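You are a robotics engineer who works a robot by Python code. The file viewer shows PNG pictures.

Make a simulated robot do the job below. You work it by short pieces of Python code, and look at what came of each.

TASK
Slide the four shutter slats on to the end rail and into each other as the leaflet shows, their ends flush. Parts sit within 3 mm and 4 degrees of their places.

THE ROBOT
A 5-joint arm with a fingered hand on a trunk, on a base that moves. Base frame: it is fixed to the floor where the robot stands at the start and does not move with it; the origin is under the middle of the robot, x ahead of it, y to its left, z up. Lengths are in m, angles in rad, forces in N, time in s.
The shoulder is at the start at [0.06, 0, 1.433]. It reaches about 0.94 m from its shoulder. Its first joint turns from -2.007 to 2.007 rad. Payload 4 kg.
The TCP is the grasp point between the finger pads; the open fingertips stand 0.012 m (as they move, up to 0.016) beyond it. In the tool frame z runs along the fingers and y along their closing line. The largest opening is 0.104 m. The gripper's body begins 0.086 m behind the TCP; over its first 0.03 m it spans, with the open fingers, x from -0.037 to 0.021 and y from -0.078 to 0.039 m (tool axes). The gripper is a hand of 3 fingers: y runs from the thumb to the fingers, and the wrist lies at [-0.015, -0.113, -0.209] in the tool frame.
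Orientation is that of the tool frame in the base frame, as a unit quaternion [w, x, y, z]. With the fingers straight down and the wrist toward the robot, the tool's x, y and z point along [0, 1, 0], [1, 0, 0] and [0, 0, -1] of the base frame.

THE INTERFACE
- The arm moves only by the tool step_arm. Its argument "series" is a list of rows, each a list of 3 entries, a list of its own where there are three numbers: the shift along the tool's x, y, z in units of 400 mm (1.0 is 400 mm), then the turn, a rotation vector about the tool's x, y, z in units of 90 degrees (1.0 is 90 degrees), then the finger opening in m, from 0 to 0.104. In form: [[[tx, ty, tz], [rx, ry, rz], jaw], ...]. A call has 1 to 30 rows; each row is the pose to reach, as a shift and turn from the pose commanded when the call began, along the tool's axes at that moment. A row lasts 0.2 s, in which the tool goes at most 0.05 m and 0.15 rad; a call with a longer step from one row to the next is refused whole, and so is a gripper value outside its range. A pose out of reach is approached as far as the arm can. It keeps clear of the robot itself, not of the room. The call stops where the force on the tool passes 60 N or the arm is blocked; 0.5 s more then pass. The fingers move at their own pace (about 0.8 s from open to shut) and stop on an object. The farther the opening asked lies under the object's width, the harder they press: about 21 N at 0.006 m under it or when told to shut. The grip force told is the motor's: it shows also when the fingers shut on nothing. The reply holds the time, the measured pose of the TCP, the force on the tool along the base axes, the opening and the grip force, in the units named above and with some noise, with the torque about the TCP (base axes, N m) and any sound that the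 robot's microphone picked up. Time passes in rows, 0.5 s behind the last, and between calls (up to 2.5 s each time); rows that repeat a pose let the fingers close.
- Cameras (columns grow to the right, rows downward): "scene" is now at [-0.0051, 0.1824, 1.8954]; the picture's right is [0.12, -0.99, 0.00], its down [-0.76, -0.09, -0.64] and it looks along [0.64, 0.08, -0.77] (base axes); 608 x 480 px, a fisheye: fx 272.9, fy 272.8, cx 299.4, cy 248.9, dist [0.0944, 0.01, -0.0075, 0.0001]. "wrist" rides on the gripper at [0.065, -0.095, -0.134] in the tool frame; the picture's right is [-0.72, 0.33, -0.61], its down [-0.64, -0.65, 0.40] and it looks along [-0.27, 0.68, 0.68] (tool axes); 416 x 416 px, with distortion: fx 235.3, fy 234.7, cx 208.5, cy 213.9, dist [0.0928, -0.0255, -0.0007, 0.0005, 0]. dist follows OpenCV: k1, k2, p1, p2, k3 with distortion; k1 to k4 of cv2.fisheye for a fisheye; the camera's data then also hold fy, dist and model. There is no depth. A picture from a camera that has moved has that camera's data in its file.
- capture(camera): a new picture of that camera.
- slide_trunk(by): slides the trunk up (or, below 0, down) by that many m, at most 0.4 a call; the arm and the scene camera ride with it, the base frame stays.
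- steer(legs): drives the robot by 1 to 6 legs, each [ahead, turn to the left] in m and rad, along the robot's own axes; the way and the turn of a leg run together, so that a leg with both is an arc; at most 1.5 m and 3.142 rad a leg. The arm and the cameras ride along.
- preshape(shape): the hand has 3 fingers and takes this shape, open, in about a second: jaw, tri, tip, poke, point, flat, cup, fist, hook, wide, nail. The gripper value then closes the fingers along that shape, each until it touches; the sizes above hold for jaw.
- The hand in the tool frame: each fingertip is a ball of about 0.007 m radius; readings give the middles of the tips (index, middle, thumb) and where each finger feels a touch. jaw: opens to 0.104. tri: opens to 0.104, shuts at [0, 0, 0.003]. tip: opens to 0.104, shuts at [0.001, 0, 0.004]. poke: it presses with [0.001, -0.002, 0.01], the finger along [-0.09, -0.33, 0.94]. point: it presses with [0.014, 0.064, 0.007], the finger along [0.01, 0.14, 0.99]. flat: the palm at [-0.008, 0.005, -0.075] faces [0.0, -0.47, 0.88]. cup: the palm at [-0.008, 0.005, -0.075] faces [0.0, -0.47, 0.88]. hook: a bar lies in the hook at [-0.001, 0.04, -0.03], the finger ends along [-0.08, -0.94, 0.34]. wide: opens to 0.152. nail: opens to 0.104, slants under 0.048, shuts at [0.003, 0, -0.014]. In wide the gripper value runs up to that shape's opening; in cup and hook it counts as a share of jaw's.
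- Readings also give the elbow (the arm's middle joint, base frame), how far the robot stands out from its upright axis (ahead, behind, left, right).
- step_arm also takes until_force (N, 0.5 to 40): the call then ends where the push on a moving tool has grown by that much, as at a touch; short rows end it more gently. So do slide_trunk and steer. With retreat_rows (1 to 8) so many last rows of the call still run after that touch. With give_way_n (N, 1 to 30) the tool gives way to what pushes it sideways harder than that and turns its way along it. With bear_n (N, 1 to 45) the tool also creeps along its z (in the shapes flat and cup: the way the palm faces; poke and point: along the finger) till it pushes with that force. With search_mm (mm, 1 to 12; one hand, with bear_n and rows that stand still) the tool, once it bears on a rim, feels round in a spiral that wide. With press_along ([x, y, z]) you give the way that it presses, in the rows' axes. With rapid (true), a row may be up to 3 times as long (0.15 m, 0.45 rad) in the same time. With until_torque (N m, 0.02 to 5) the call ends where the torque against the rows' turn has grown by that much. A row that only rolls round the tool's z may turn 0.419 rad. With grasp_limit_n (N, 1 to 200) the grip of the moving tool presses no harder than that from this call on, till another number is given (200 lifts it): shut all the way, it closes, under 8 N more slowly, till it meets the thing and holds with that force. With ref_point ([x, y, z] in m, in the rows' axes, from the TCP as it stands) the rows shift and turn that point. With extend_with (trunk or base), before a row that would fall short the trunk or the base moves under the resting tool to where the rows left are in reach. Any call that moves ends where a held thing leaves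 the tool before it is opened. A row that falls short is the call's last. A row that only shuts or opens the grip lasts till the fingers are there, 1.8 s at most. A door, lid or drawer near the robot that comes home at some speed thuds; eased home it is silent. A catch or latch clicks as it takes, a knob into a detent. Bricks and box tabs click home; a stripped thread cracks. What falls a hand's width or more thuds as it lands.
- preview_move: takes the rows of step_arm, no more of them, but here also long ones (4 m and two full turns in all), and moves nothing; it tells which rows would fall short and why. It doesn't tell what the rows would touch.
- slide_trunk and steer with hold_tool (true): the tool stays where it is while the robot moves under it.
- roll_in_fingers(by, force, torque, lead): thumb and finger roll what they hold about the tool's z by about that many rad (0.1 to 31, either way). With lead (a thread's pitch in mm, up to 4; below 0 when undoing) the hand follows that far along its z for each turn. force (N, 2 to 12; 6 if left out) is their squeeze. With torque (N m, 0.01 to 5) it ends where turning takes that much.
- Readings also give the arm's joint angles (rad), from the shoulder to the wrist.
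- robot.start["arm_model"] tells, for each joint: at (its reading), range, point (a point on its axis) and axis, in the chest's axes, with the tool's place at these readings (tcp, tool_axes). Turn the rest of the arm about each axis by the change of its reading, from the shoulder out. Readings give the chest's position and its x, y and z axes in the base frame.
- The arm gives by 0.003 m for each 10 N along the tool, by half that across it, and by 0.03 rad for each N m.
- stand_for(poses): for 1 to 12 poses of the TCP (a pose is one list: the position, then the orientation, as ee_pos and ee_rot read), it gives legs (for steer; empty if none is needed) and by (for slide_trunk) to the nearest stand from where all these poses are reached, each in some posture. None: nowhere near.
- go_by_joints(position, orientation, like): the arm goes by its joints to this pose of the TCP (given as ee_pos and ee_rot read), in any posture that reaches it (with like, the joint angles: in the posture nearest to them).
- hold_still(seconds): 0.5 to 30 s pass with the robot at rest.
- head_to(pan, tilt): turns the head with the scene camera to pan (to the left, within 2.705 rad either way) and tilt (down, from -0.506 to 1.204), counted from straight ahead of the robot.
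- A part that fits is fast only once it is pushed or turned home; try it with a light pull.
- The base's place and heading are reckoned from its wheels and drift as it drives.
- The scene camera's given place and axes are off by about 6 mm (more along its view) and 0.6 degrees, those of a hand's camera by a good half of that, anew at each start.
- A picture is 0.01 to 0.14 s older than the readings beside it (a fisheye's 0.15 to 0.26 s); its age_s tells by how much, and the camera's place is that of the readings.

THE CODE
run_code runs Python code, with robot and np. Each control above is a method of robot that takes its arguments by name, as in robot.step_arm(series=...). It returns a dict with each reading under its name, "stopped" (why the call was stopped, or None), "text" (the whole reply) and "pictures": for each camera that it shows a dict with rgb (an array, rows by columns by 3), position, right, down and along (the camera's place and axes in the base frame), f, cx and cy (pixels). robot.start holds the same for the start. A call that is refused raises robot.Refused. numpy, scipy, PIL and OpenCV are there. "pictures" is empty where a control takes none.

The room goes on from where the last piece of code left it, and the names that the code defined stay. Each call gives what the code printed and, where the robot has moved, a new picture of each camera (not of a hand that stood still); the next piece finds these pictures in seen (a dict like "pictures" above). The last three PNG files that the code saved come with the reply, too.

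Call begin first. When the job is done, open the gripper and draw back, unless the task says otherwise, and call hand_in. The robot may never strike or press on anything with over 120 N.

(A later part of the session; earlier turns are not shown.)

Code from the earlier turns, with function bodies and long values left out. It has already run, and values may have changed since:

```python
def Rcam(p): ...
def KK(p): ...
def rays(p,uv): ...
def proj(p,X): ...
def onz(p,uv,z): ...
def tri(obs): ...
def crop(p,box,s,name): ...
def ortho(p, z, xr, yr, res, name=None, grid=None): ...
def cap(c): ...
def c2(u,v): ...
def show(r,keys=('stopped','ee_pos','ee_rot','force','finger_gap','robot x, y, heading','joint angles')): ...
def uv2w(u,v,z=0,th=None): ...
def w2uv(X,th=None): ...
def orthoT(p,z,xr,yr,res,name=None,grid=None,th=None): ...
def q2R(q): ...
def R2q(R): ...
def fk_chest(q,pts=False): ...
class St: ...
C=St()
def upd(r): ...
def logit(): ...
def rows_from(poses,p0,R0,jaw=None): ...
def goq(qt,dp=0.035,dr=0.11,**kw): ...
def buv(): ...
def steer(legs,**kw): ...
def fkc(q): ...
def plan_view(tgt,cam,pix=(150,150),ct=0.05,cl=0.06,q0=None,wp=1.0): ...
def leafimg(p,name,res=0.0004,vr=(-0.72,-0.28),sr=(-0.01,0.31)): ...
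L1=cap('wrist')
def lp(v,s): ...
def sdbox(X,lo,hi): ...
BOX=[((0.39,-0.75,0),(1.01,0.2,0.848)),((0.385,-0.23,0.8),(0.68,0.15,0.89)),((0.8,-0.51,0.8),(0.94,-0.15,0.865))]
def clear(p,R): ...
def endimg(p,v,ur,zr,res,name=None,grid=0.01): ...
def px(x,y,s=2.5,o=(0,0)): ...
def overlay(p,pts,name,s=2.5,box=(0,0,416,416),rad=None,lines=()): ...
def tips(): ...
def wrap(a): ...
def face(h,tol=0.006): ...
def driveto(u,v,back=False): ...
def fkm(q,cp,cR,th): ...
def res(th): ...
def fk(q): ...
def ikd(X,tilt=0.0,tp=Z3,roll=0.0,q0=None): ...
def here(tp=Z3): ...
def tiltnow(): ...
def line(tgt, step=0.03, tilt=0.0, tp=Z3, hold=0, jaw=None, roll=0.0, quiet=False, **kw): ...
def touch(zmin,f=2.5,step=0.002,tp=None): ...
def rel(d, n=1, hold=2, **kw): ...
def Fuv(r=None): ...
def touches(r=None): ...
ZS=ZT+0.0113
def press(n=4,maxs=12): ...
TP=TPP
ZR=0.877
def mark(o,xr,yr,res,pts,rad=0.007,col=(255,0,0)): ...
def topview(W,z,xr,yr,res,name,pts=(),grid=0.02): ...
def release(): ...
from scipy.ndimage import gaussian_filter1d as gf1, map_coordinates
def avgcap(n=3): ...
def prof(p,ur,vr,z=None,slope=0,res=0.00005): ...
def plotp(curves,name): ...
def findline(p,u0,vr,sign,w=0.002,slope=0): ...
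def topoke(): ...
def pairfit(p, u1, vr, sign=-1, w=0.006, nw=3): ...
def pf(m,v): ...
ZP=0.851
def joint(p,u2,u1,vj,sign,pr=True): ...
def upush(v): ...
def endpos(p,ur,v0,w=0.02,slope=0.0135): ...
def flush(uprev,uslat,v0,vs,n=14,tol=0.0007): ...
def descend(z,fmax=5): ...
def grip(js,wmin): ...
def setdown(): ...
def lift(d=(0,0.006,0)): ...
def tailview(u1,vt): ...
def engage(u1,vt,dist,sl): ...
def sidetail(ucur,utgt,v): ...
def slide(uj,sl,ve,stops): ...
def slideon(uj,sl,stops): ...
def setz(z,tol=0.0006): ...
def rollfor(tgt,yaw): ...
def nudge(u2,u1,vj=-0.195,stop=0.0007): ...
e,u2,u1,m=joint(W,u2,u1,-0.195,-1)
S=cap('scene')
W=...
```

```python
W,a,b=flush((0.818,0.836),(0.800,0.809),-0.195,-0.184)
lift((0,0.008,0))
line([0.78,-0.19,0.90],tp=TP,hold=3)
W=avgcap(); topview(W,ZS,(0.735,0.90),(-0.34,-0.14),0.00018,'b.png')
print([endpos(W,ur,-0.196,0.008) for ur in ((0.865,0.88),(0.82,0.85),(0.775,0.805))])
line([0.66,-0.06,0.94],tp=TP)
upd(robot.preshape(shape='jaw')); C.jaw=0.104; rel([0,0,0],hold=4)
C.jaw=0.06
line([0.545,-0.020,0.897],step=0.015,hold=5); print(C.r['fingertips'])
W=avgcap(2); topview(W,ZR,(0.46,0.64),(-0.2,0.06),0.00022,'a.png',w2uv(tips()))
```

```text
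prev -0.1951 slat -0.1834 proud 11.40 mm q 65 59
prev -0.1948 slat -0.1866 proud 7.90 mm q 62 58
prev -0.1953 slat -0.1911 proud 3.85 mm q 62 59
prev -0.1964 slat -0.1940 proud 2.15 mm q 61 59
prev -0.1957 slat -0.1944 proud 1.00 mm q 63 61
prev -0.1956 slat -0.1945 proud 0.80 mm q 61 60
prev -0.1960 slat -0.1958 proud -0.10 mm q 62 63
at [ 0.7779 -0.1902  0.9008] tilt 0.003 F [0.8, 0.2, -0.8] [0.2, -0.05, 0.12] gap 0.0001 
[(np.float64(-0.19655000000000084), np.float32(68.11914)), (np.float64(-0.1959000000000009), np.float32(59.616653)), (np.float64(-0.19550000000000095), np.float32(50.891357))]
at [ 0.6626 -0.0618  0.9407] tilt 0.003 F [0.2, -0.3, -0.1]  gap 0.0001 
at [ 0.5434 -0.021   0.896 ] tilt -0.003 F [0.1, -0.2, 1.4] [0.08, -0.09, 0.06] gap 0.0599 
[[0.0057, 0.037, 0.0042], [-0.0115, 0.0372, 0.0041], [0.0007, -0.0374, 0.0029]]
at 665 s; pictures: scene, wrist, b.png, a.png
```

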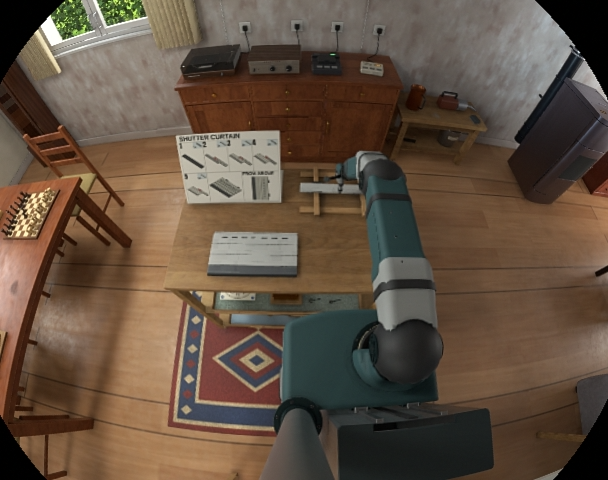

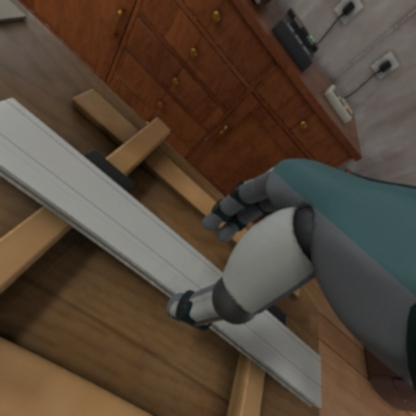

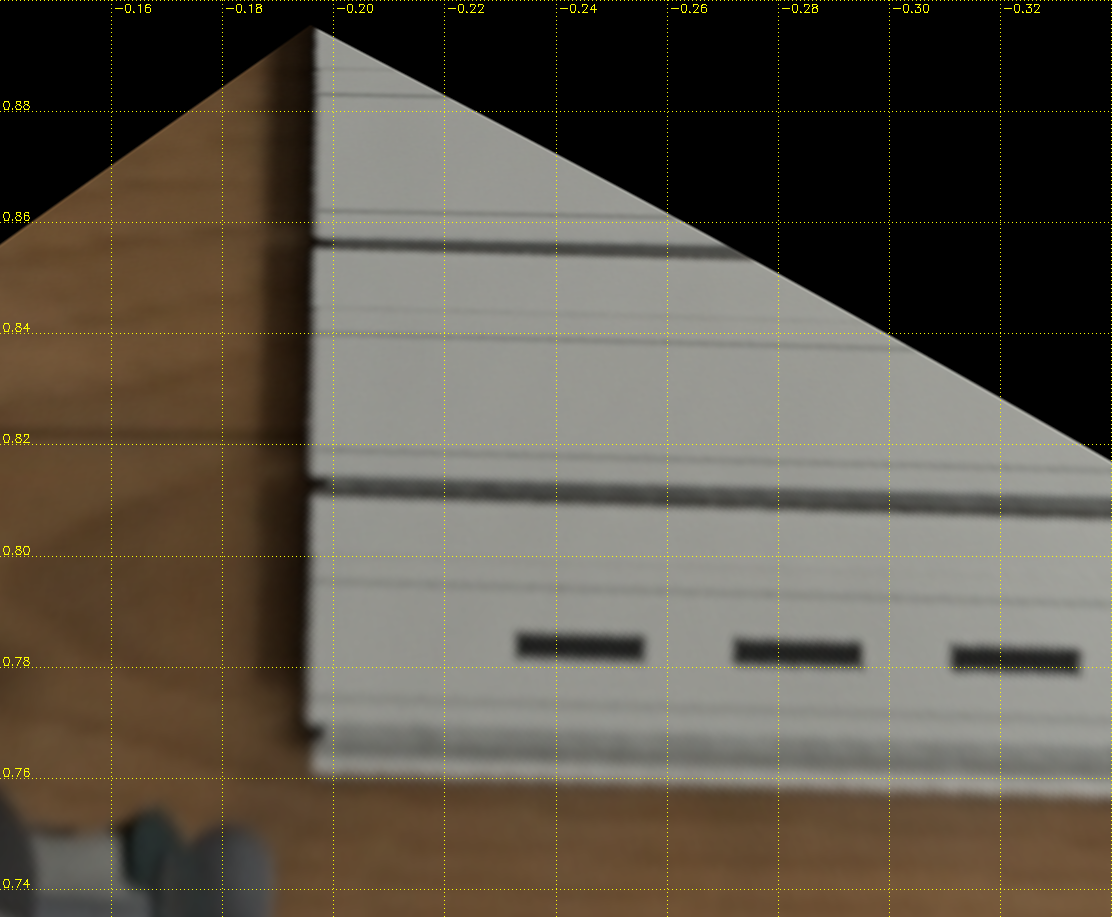

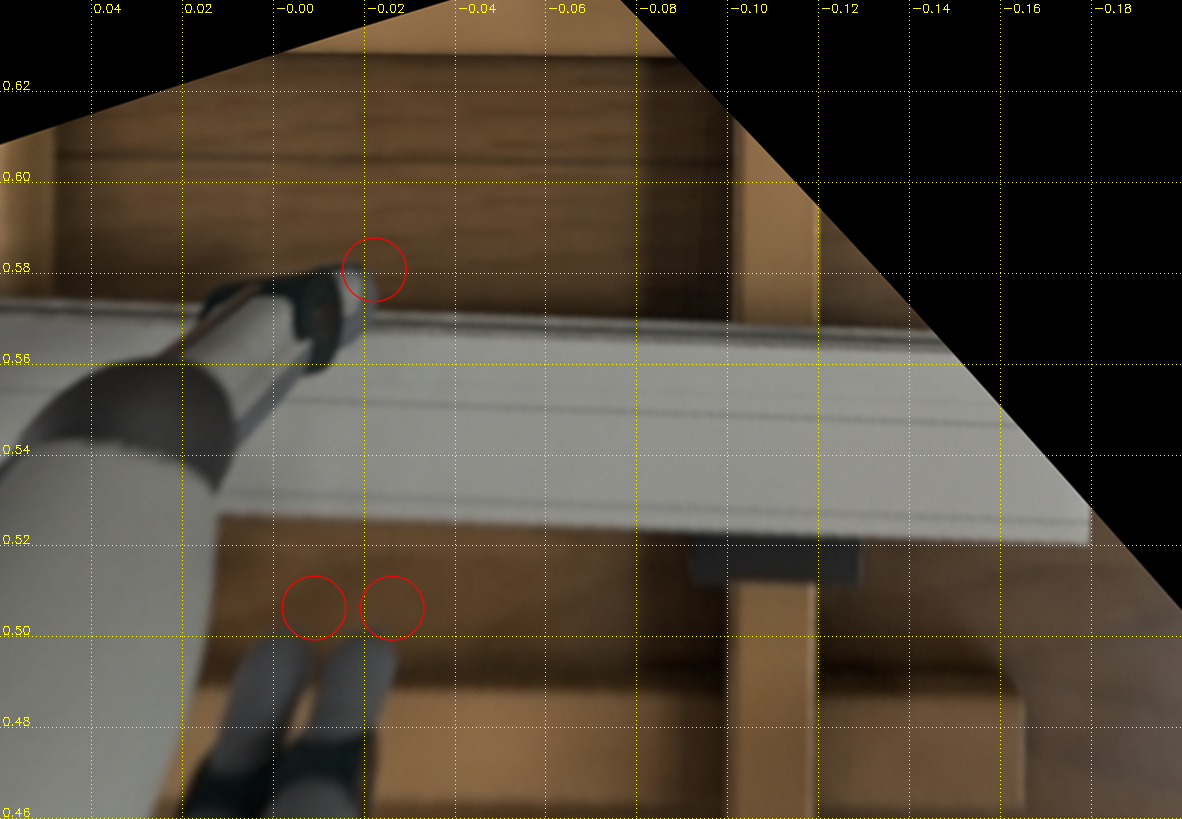

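```python
rel([0.003,0,0],hold=1)
descend(0.8755); setz(0.8738)
for j in (0.052,0.046,0.04,0.03):
    C.jaw=j; r=rel([0,0,0],hold=2,grasp_limit_n=12); print(here(),r['finger_gap'],r['grasp_force'],touches(),Fuv())
if r['grasp_force']>8:
    for i in range(3):
        r=rel([0,0,0.004],n=2,hold=2); print(here(),r['finger_gap'],r['grasp_force'],touches(),Fuv(),r['stopped'])
        if r['finger_gap']<0.033: break
W=avgcap(2); topview(W,here()[2]+0.003,(0.48,0.62),(-0.2,0.06),0.00022,'a.png',w2uv(tips()))
```

```text
at [ 0.5475 -0.021   0.8807] tilt -0.003 F [-0.4, 0.5, 0.2] [0.16, 0.46, 0.14] gap 0.0599 
[]
down [ 0.547  -0.0198  0.8749] [-0.35  0.2   0.02] []
z [ 0.5469 -0.0217  0.8744] [ 0.06 -0.34 -0.06]
[ 0.5469 -0.0216  0.8744] 0.0519 0.0 [] [ 0.15 -0.24  0.34]
[ 0.5469 -0.0216  0.8744] 0.0454 0.0 [] [-0.09  0.13  0.1 ]
[ 0.5467 -0.0216  0.8746] 0.0389 2.0 ['touch: [[0.0062, 0.0221, 0.0047], [-0.0106, 0.0211, 0.0041], [-0.0002, -0.0214, 0.0033]]'] [-0.19 -0.03  0.06]
[ 0.5468 -0.0217  0.8745] 0.037 12.1 ['touch: [[0.0063, 0.0208, 0.0039], [-0.0106, 0.021, 0.0035], [-0.0005, -0.0212, 0.0023]]'] [ 0.02  0.02 -0.02]
[ 0.5465 -0.0219  0.8793] 0.0373 11.6 ['touch: [[0.006, 0.0213, 0.0038], [-0.0107, 0.0214, 0.0043], [-0.0002, -0.0214, 0.0024]]'] [ 0.38 -0.13 -0.83] None
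[ 0.5469 -0.0206  0.8822] 0.0373 12.3 ['touch: [[0.0058, 0.0208, 0.0035], [-0.0105, 0.0207, 0.0033], [0.0006, -0.0209, 0.0015]]'] [ 0.17  0.15 -0.87] None
[ 0.548  -0.0216  0.8858] 0.0373 12.1 ['touch: [[0.0059, 0.0206, 0.0034], [-0.0107, 0.0213, 0.0036], [-0.0001, -0.0203, 0.0014]]'] [ 0.02 -0.48 -0.76] None
at 687 s; pictures: scene, wrist, a.png
```

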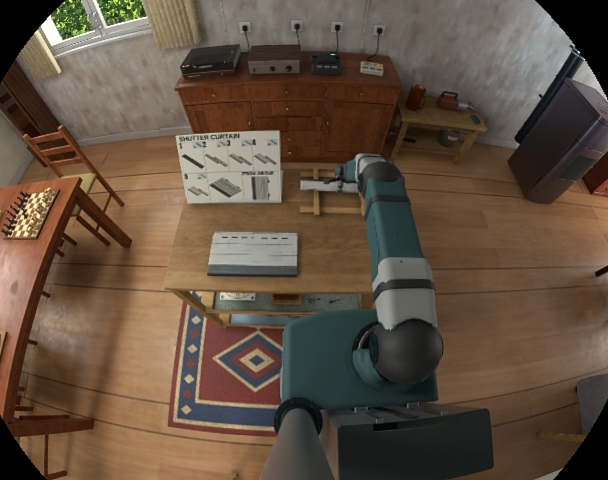

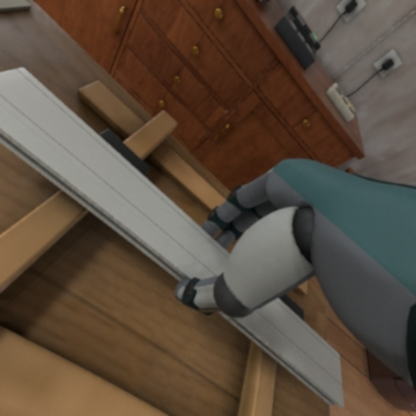

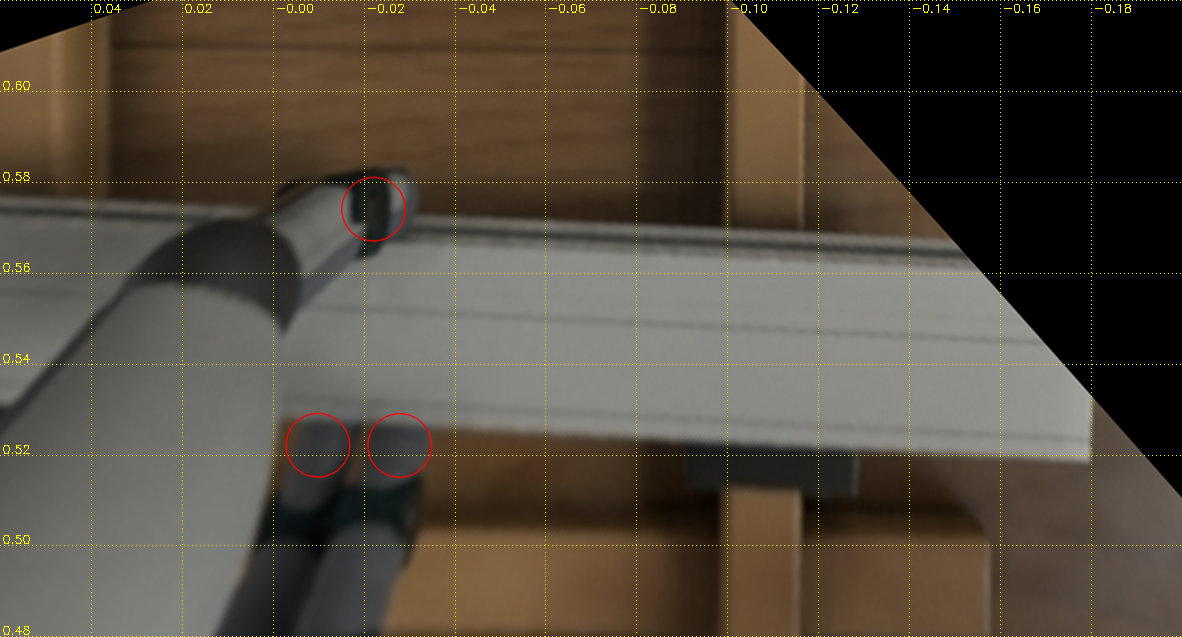

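```python
ro=rollfor([0.75,-0.027,0.852],0.003); print(ro)
line([0.55,-0.022,0.905],step=0.008)
line([0.745,-0.025,0.90],step=0.015); print(touches())
line([0.75,-0.027,0.868],step=0.008,roll=ro,hold=2); print(touches())
setdown()
W=avgcap(2); topview(W,ZS+0.001,(0.68,0.82),(-0.25,0.05),0.00025,'b.png',w2uv(tips()))
for j in (0.04,0.045,0.052):
    C.jaw=j; rel([0,0,0],hold=1)
rel([0,0,0.02],n=3,hold=0); rel([0,0,0.05],n=2,hold=0)
line([0.75,-0.10,0.94]); topoke()
line([0.732,-0.155,0.885],tp=TP,hold=3)
W=avgcap(); topview(W,ZS,(0.69,0.82),(-0.29,-0.10),0.00015,'a.png'); e,u2,u1,m=joint(W,0.7745,0.751,-0.195,-1)
```

```text
-0.009745127184565106
at [ 0.5481 -0.0218  0.9058] tilt -0.001 F [0.4, 0.3, -0.3]  gap 0.0373 
at [ 0.7454 -0.0256  0.8989] tilt -0.001 F [0.4, 0.7, -0.4]  gap 0.0373 
['touch: [[0.0053, 0.0207, 0.004], [-0.0114, 0.0209, 0.0032], [0.0005, -0.0209, 0.0013]]']
at [ 0.7506 -0.0254  0.868 ] tilt 0.002 F [-0.5, 1.2, -0.9] [0.04, -0.05, -0.42] gap 0.0373 
['touch: [[0.0065, 0.022, 0.0039], [-0.0112, 0.0201, 0.0051], [0.0008, -0.021, 0.0022]]']
at [ 0.7509 -0.0273  0.8565] tilt 0.002 F [0.3, 0.4, -0.9] [-0.12, 0.07, -0.48] gap 0.0373 
[ 0.75   -0.0268  0.8525] [0.91 0.07 0.35] ['touch: [[0.007, 0.0206, 0.0045], [-0.0109, 0.0208, 0.0031], [0.0004, -0.0229, 0.0037]]']
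at [ 0.7497 -0.1     0.9416] tilt -0.004 F [-0.2, 0.8, -0.1]  gap 0.0523 
[[0.0022, 0.0004, 0.0033], [-0.0089, -0.0048, -0.0468], [0.0057, -0.0032, -0.0404]]
at [ 0.7313 -0.1547  0.8839] tilt -0.004 F [-0.1, 1.0, -0.3] [-0.28, -0.37, 0.35] gap 0.0001 
prev 0.7733 (q 5.5 5.5) u 0.7510 slope 0.0113 sp 0.0209 q 3.0 res 0.0000 ERR -0.77 mm
at 709 s; pictures: scene, wrist, b.png, a.png
```

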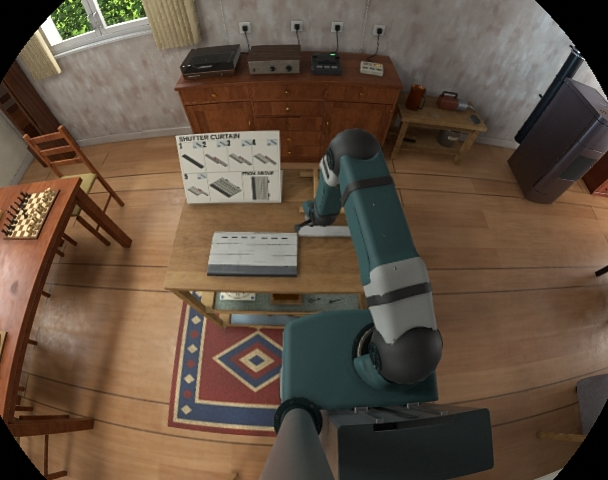

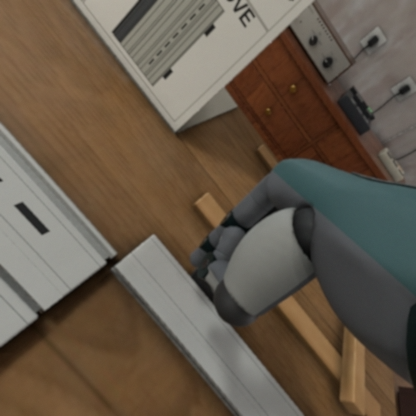

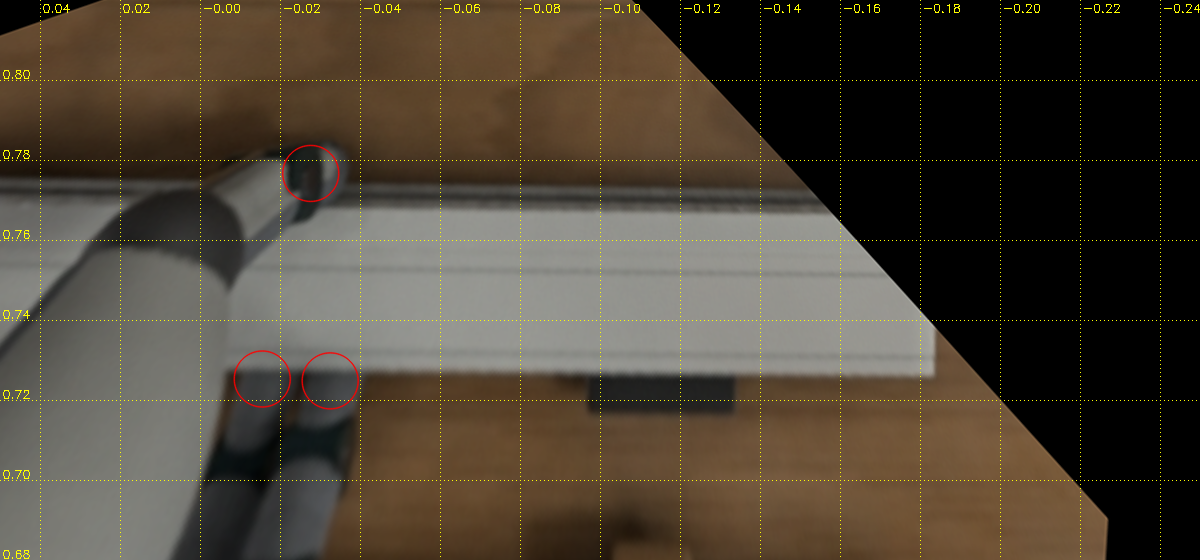

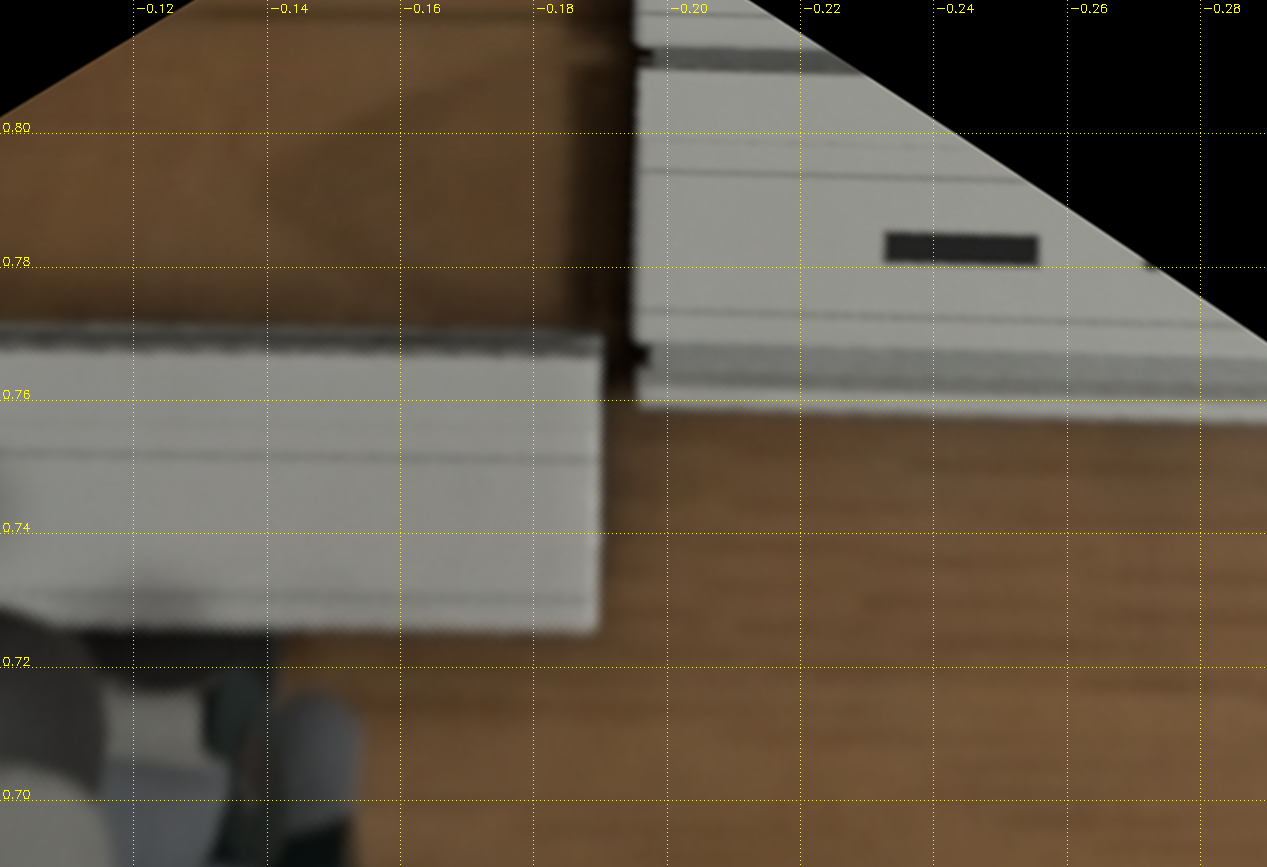

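```python
m,ve=engage(0.755,0.150,0.015,0.011)
line([0.732,-0.16,0.885],tp=TP,hold=3)
W=avgcap(); topview(W,ZS,(0.69,0.82),(-0.29,-0.10),0.00015,'a.png')
print(pf(pairfit(W,0.751,(-0.19,-0.15)),-0.196),pf(pairfit(W,0.795,(-0.228,-0.2)),-0.196))
```

```text
tail u 0.7537 slope 0.0123 sp 0.0210 q 4.5 res 0.0000 end 0.1527 q 52
at [0.7465 0.1439 0.8511] tilt -0.001 F [-0.3, -0.1, -0.1] [-0.4, -0.13, -0.01] gap 0.0001 
   [-0.42  0.03 -0.01] []
at [ 0.7334 -0.158   0.8854] tilt -0.001 F [0.3, -0.5, 0.2] [-0.02, -0.14, 0.08] gap 0.0001 
u 0.7492 slope 0.0103 sp 0.0210 q 3.1 res 0.0000 u 0.7925 slope 0.0268 sp 0.0210 q 5.6 res 0.0000
at 722 s; pictures: scene, wrist, a.png
```

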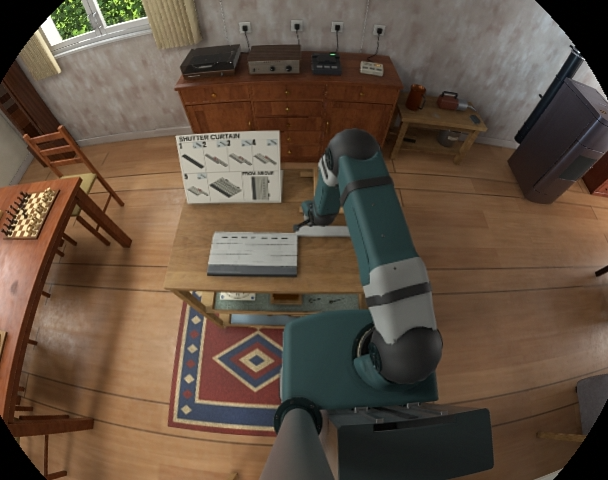

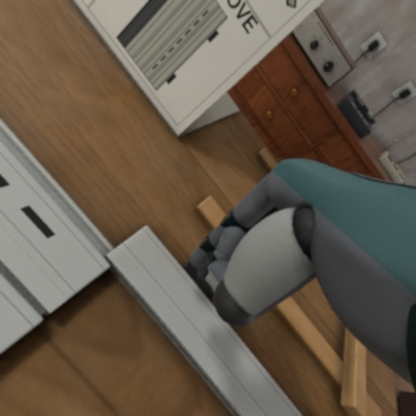

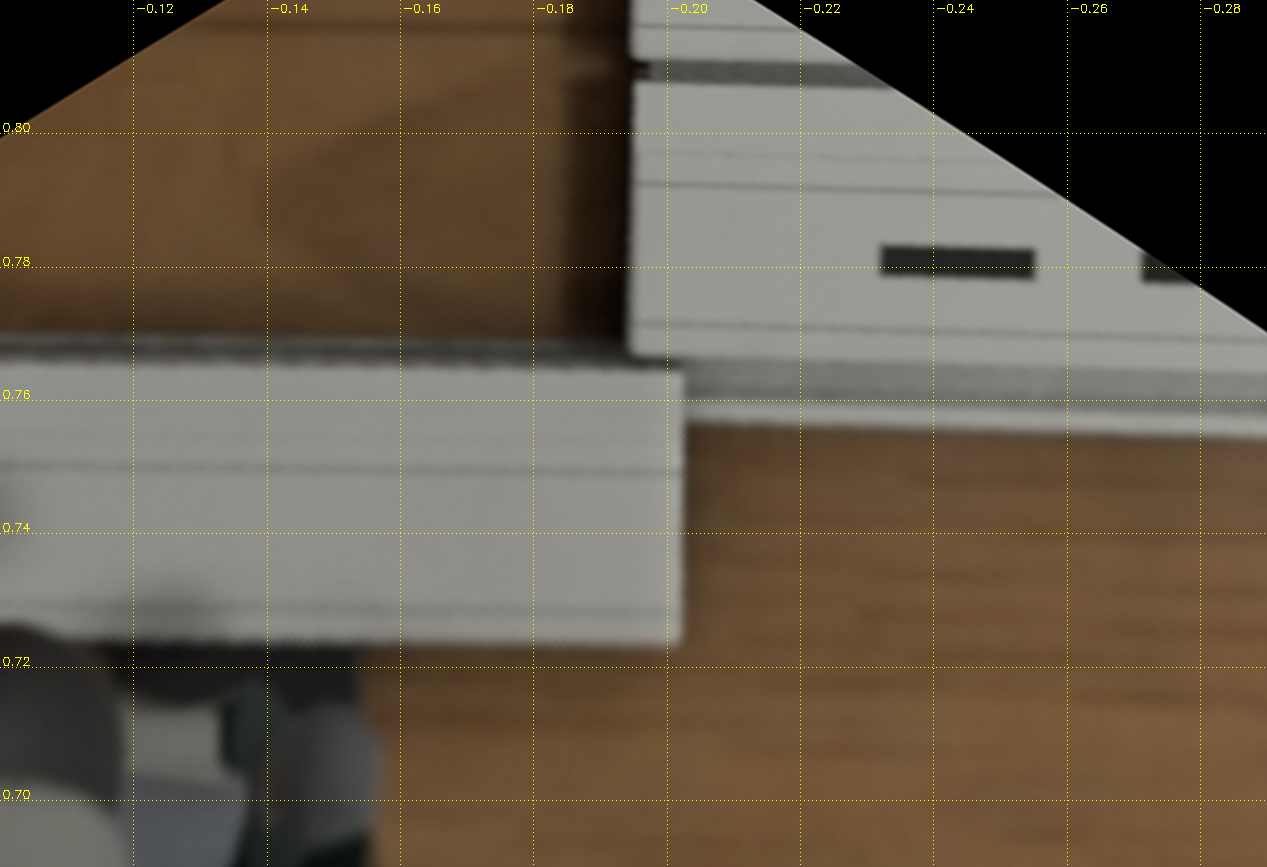

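```python
def sidetail(ucur,utgt,v,off=0.0405):
    line([ucur-off-0.0085,v,0.885],tp=TP,quiet=True); line([ucur-off-0.0085,v,ZP],tp=TP,step=0.01,hold=1,quiet=True)
    line([utgt-off,v,ZP],tp=TP,step=0.002,hold=3); print(touches())
    W=avgcap(2); m=pairfit(W,utgt,(v-0.075,v-0.01),w=0.007); print(pf(m,v)); lift((-0.006,0,0)); return m
m=sidetail(0.7534,0.7577,0.12,off=0.032)
slide(0.7502,0.023,0.137,(0.07,0.0))
S=cap('scene'); orthoT(S,ZS,(0.65,1.05),(-0.75,0.25),0.001,'b.png',0.05)
if not C.r['stopped'] and slideon(0.7502,0.023,(-0.09,-0.176)):
    W=avgcap(2); topview(W,ZS,(0.69,0.86),(-0.32,-0.14),0.00018,'a.png',w2uv(tips())[:1])
```

```text
at [0.7242 0.1205 0.8507] tilt 0.000 F [-0.5, 0.4, -0.9] [-0.16, -0.27, 0.03] gap 0.0001 
[]
u 0.7563 slope 0.0248 sp 0.0209 q 4.4 res 0.0000
at [0.7502 0.0699 0.8509] tilt 0.003 F [-1.7, -0.5, -0.8] [0.06, 0.36, 0.15] gap 0.0001 
   [0.19 0.31 0.15] []
at [ 0.7507 -0.0003  0.8507] tilt -0.005 F [0.4, 0.2, -0.8] [-0.13, 0.15, 0.05] gap 0.0001 
   [-0.07  0.19  0.05] []
at [ 0.7469 -0.089   0.8517] tilt 0.001 F [-1.1, 0.2, -0.7] [-0.44, 0.13, -0.05] gap 0.0001 
   [-0.36  0.28 -0.05] []
at [ 0.7441 -0.1765  0.8504] tilt 0.003 F [0.1, -0.5, 0.0] [-0.01, 0.79, 0.15] gap 0.0001 
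   [0.28 0.74 0.15] []
at 749 s; pictures: scene, wrist, b.png, a.png
```

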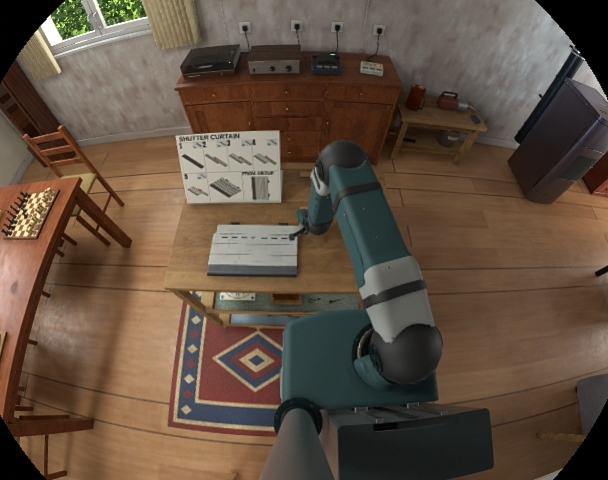

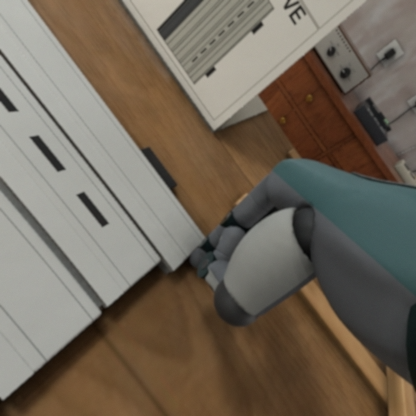

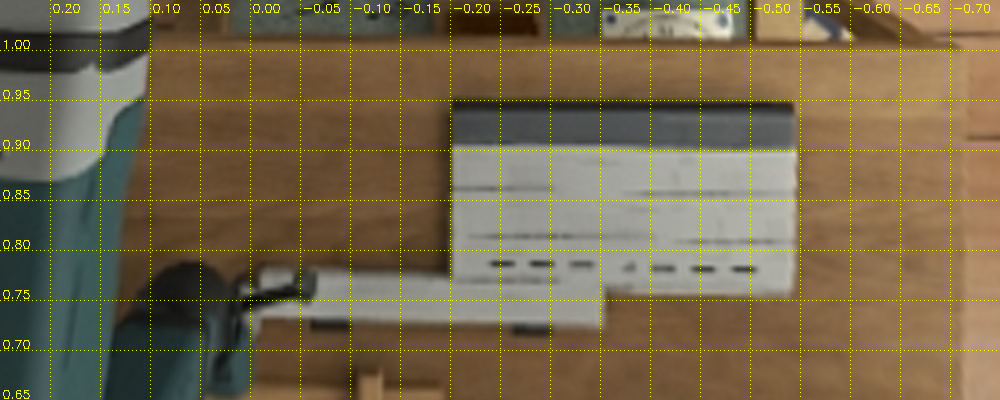

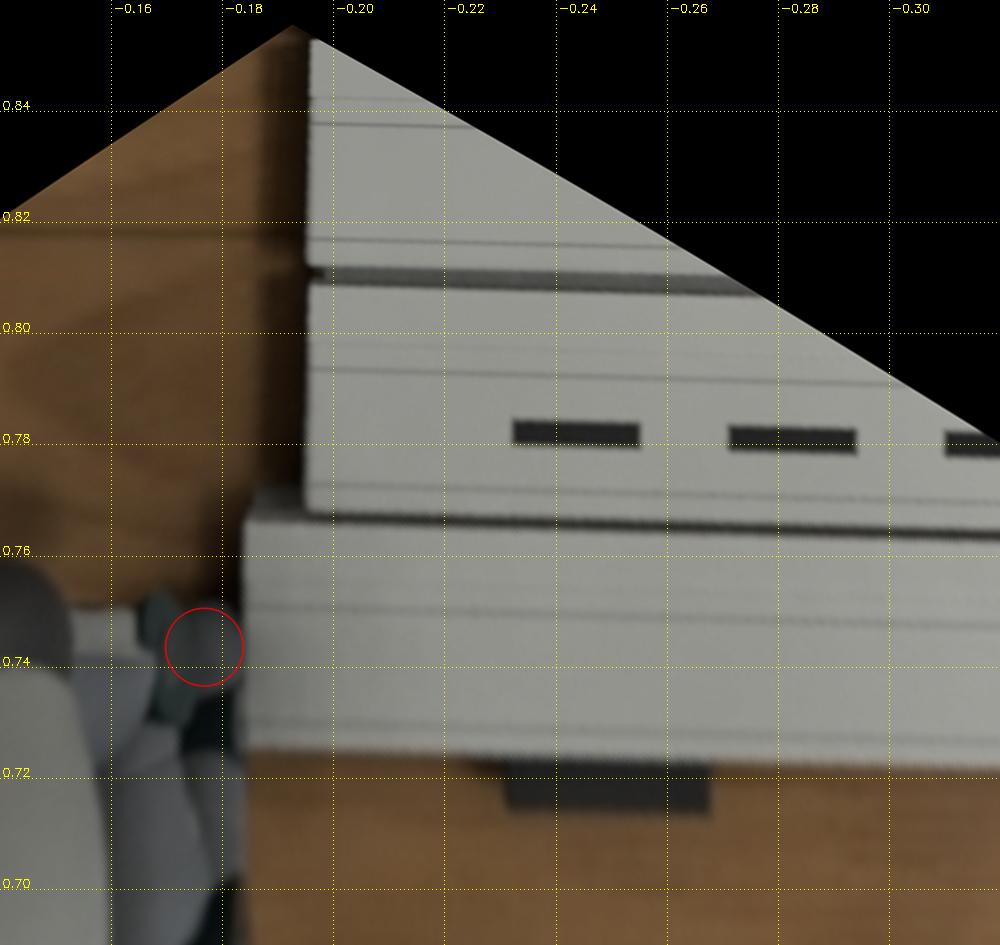

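```python
W,a,b=flush((0.775,0.792),(0.756,0.764),-0.195,-0.184)
lift((0,0.008,0))
def survey(v0,name):
    t=np.array([0.825,v0,ZS])
    q,mc=plan_view(t,t+[0.03,0.0,0.24],pix=(125,195),ct=0.04,cl=0.06)
    if mc<0.02: return None
    goq(q); robot.hold_still(seconds=0.5); W=avgcap(4); topview(W,ZS,(0.69,0.96),(v0-0.09,v0+0.09),0.00025,name,grid=None); return W
BOX.append(((0.70,-0.545,0.8),(0.95,-0.19,0.855)))
line([0.76,-0.18,0.94],tp=TP)
WL=survey(-0.22,'a.png'); WR=survey(-0.51,'b.png')
```

```text
prev -0.1951 slat -0.1837 proud 11.08 mm q 64 57
prev -0.1948 slat -0.1874 proud 7.13 mm q 61 57
prev -0.1963 slat -0.1927 proud 3.33 mm q 63 59
prev -0.1950 slat -0.1927 proud 1.93 mm q 59 56
prev -0.1950 slat -0.1929 proud 1.78 mm q 59 56
prev -0.1958 slat -0.1949 proud 0.63 mm q 57 55
at [ 0.7618 -0.1804  0.9399] tilt 0.002 F [0.1, 0.4, 0.1]  gap 0.0001 
q [-0.4743  1.0946  1.5337  0.3515 -1.3192] cam [ 0.8544 -0.2168  1.0948] pix [119. 201.] dist 0.244 pathclear 0.029
q [-0.764   1.7018  0.2251  1.0606 -0.3554] cam [ 0.8519 -0.5022  1.0972] pix [131. 215.] dist 0.246 pathclear 0.028
at 762 s; pictures: scene, wrist, a.png, b.png
```

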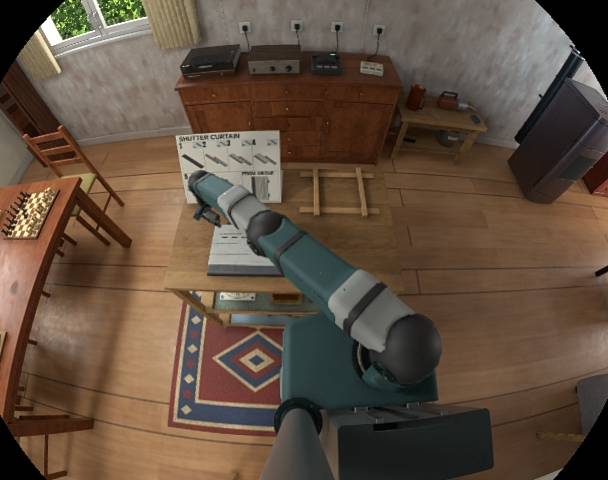

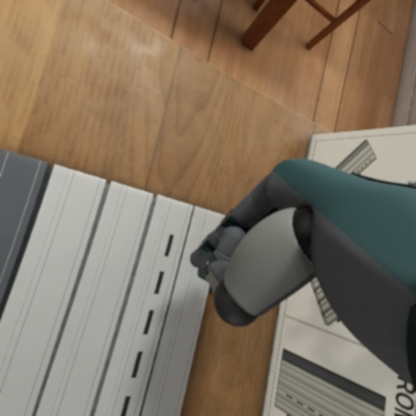

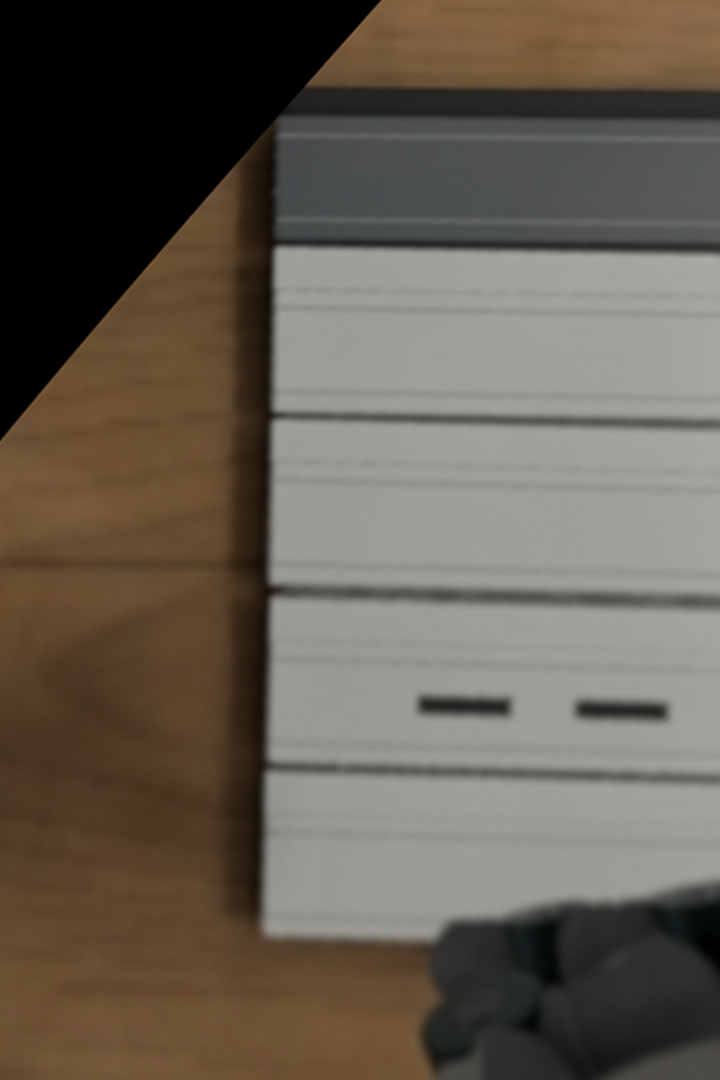

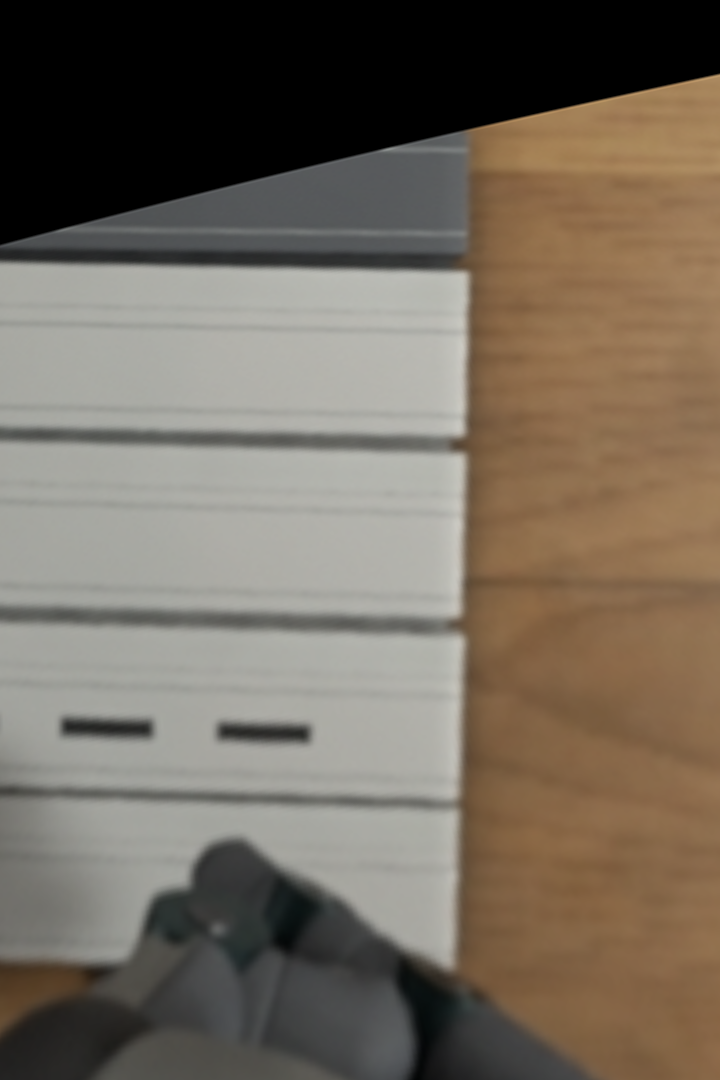

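```python
def meas(W,vr,u0,vend,sg):
    L=[findline(W,u0,vr,1,w=0.003)[0]]
    for i in range(4):
        a=findline(W,L[-1]-0.0231,vr,-1,w=0.0018)[0]; L.append(a); L.append(findline(W,a-0.021,vr,-1,w=0.001)[0])
    L=np.array(L); print('lines',L); print(' in-slat',((L[1::2]-L[2::2])*1000).round(2),' joints',((L[:-1:2]-L[1::2])*1000).round(2))
    E=[]
    for c in [L[0]+0.008]+list(L[1::2]-0.004):
        vs=np.arange(vend-0.008,vend+0.008,0.00005); us=np.arange(c-0.006,c+0.006,0.0003); V,U=np.meshgrid(vs,us,indexing='ij')
        uv=proj(W,uv2w(U,V,ZS)); I=map_coordinates(W['g'],np.nan_to_num(uv[:,::-1].T),order=3,mode='nearest').reshape(U.shape).mean(1)
        d=np.abs(gf1(I,10,order=1,mode='nearest')); E.append((c,vs[np.argmax(d)]))
    E=np.array(E); print(' ends',E[:,1]); return L,E
LL,EL=meas(WL,(-0.222,-0.202),0.905,-0.197,1); LR,ER=meas(WR,(-0.53,-0.508),0.9015,-0.536,-1)
print('len',EL[:,1]-ER[:,1])
sl=(LL[0]-LR[0])/0.307; print('rail slope',sl,'end offsets L',((EL[:,1]-EL[0,1]+sl*(EL[:,0]-EL[0,0]))*1000).round(2),'R',((ER[:,1]-ER[0,1]+sl*(ER[:,0]-ER[0,0]))*1000).round(2))
o=leafimg(L1,'a.png',res=0.0001,vr=(-0.43,-0.33),sr=(0.01,0.13))
```

```text
lines [0.9051 0.883  0.862  0.8397 0.8187 0.795  0.774  0.7516 0.7307]
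 in-slat [21.   21.   21.05 20.9 ]  joints [22.15 22.25 23.7  22.4 ]
 ends [-0.1987 -0.1982 -0.1975 -0.197  -0.1958]
lines [0.9018 0.8774 0.8564 0.8319 0.8109 0.7864 0.7654 0.7431 0.7211]
 in-slat [20.95 21.   20.95 21.95]  joints [24.45 24.5  24.55 22.35]
 ends [-0.5371 -0.5367 -0.5359 -0.5354 -0.5343]
len [0.3384 0.3386 0.3384 0.3384 0.3385]
rail slope 0.010749185667752705 end offsets L [0.   0.18 0.42 0.39 1.17] R [0.   0.01 0.37 0.33 1.01]
at 762 s; pictures: a.png
```

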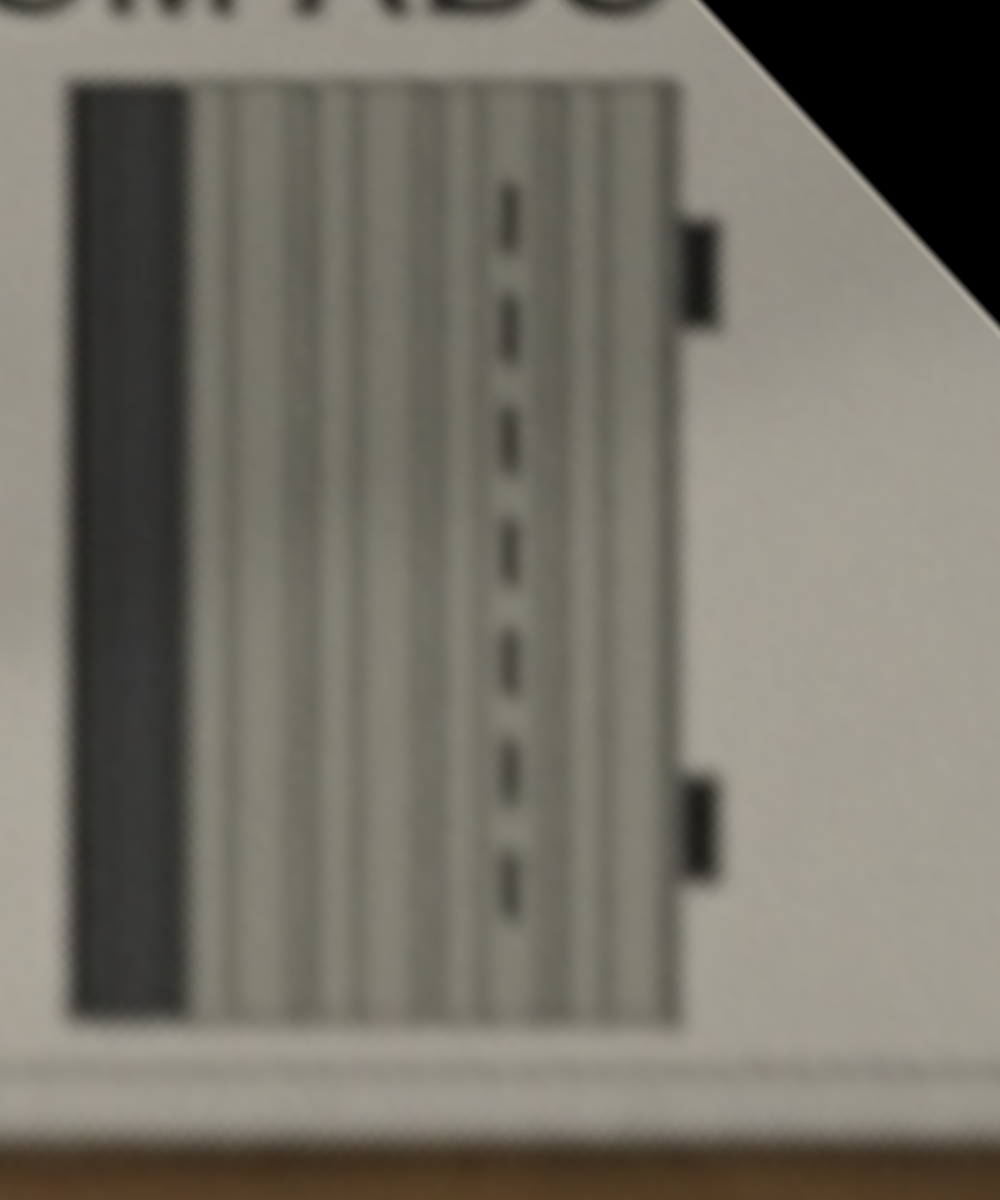

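```python
goq(ikd(uv2w(0.80,-0.35,0.98),q0=np.array([-0.6,1.0,1.6,-0.2,0])))
line([0.751,-0.183,0.89],tp=TP); line([0.751,-0.183,ZP],tp=TP,step=0.01,hold=1)
line([0.750,-0.1855,ZP],tp=TP,step=0.002,hold=2)
for i in range(16):
    W=avgcap(2); a,_=endpos(W,(0.775,0.792),-0.195,0.005); b,_=endpos(W,(0.756,0.764),-0.195,0.005); e=b-a-0.024*0.0235
    l2=findline(W,0.7735,(-0.222,-0.203),-1,w=0.003)[0]; l1=findline(W,l2-0.0231,(-0.222,-0.203),-1,w=0.0018)[0]
    print('proud %.2f joint %.2f'%(e*1000,(l2-l1)*1000),here(TP),touches())
    if e<-0.0006 or l2-l1>0.0236: break
    rel([-0.0006,-0.0004,0],hold=1)
lift((0,0.008,0))
```

```text
at [ 0.7521 -0.1824  0.8894] tilt -0.003 F [0.3, -0.2, 0.4]  gap 0.0001 
at [ 0.7515 -0.1834  0.8512] tilt -0.004 F [0.4, -0.2, 0.1]  gap 0.0001 
at [ 0.7493 -0.1855  0.8513] tilt 0.003 F [1.0, -0.2, -0.2] [0.46, -0.12, 0.12] gap 0.0001 
proud 0.34 joint 22.00 [ 0.7493 -0.1855  0.8513] []
proud 0.39 joint 22.25 [ 0.7495 -0.1858  0.8512] []
proud 0.44 joint 22.15 [ 0.7481 -0.1863  0.851 ] []
proud 0.39 joint 22.15 [ 0.7474 -0.1876  0.8507] []
proud 0.44 joint 22.10 [ 0.7473 -0.1876  0.8507] []
proud 0.39 joint 22.40 [ 0.7458 -0.1876  0.8511] []
proud -0.36 joint 22.65 [ 0.7461 -0.1888  0.8516] []
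proud -0.31 joint 22.60 [ 0.746  -0.1887  0.8516] []
proud -0.56 joint 23.25 [ 0.745  -0.189   0.8512] []
proud -0.71 joint 23.15 [ 0.7441 -0.1892  0.8499] []
at 775 s; pictures: scene, wrist
```

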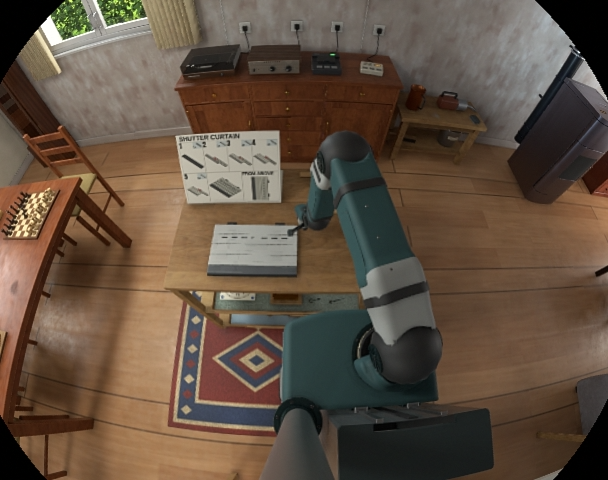

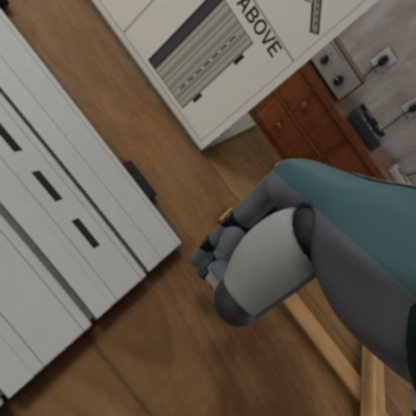

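```python
line([0.76,-0.35,0.90],tp=TP); line([0.705,-0.515,0.89],tp=TP,hold=2)
W=avgcap(2); topview(W,ZS,(0.68,0.86),(-0.58,-0.42),0.00018,'a.png',w2uv(tips())[:1])
def rj(W):
    vr=(-0.531,-0.51); a=findline(W,0.7864,vr,-1,w=0.004)[0]; b=findline(W,a+0.0235,vr,-1,w=0.002)[0]; c=findline(W,a-0.021,vr,-1,w=0.001)[0]; d=findline(W,c-0.0231,vr,-1,w=0.0018)[0]
    print('j3 %.2f (sp %.2f) j4 %.2f line1 %.4f'%((b-a)*1000,(a-c)*1000,(c-d)*1000,d),here(TP)); return b-a,d
j3,d=rj(W)
```

```text
at [ 0.7588 -0.3487  0.8991] tilt 0.002 F [0.1, -0.5, 0.3]  gap 0.0001 
at [ 0.708  -0.5154  0.8892] tilt -0.003 F [0.4, -0.3, 0.3] [-0.29, -0.55, 0.24] gap 0.0001 
j3 21.55 (sp 20.80) j4 22.05 line1 0.7443 [ 0.708  -0.5154  0.8892]
at 778 s; pictures: scene, wrist, a.png
```

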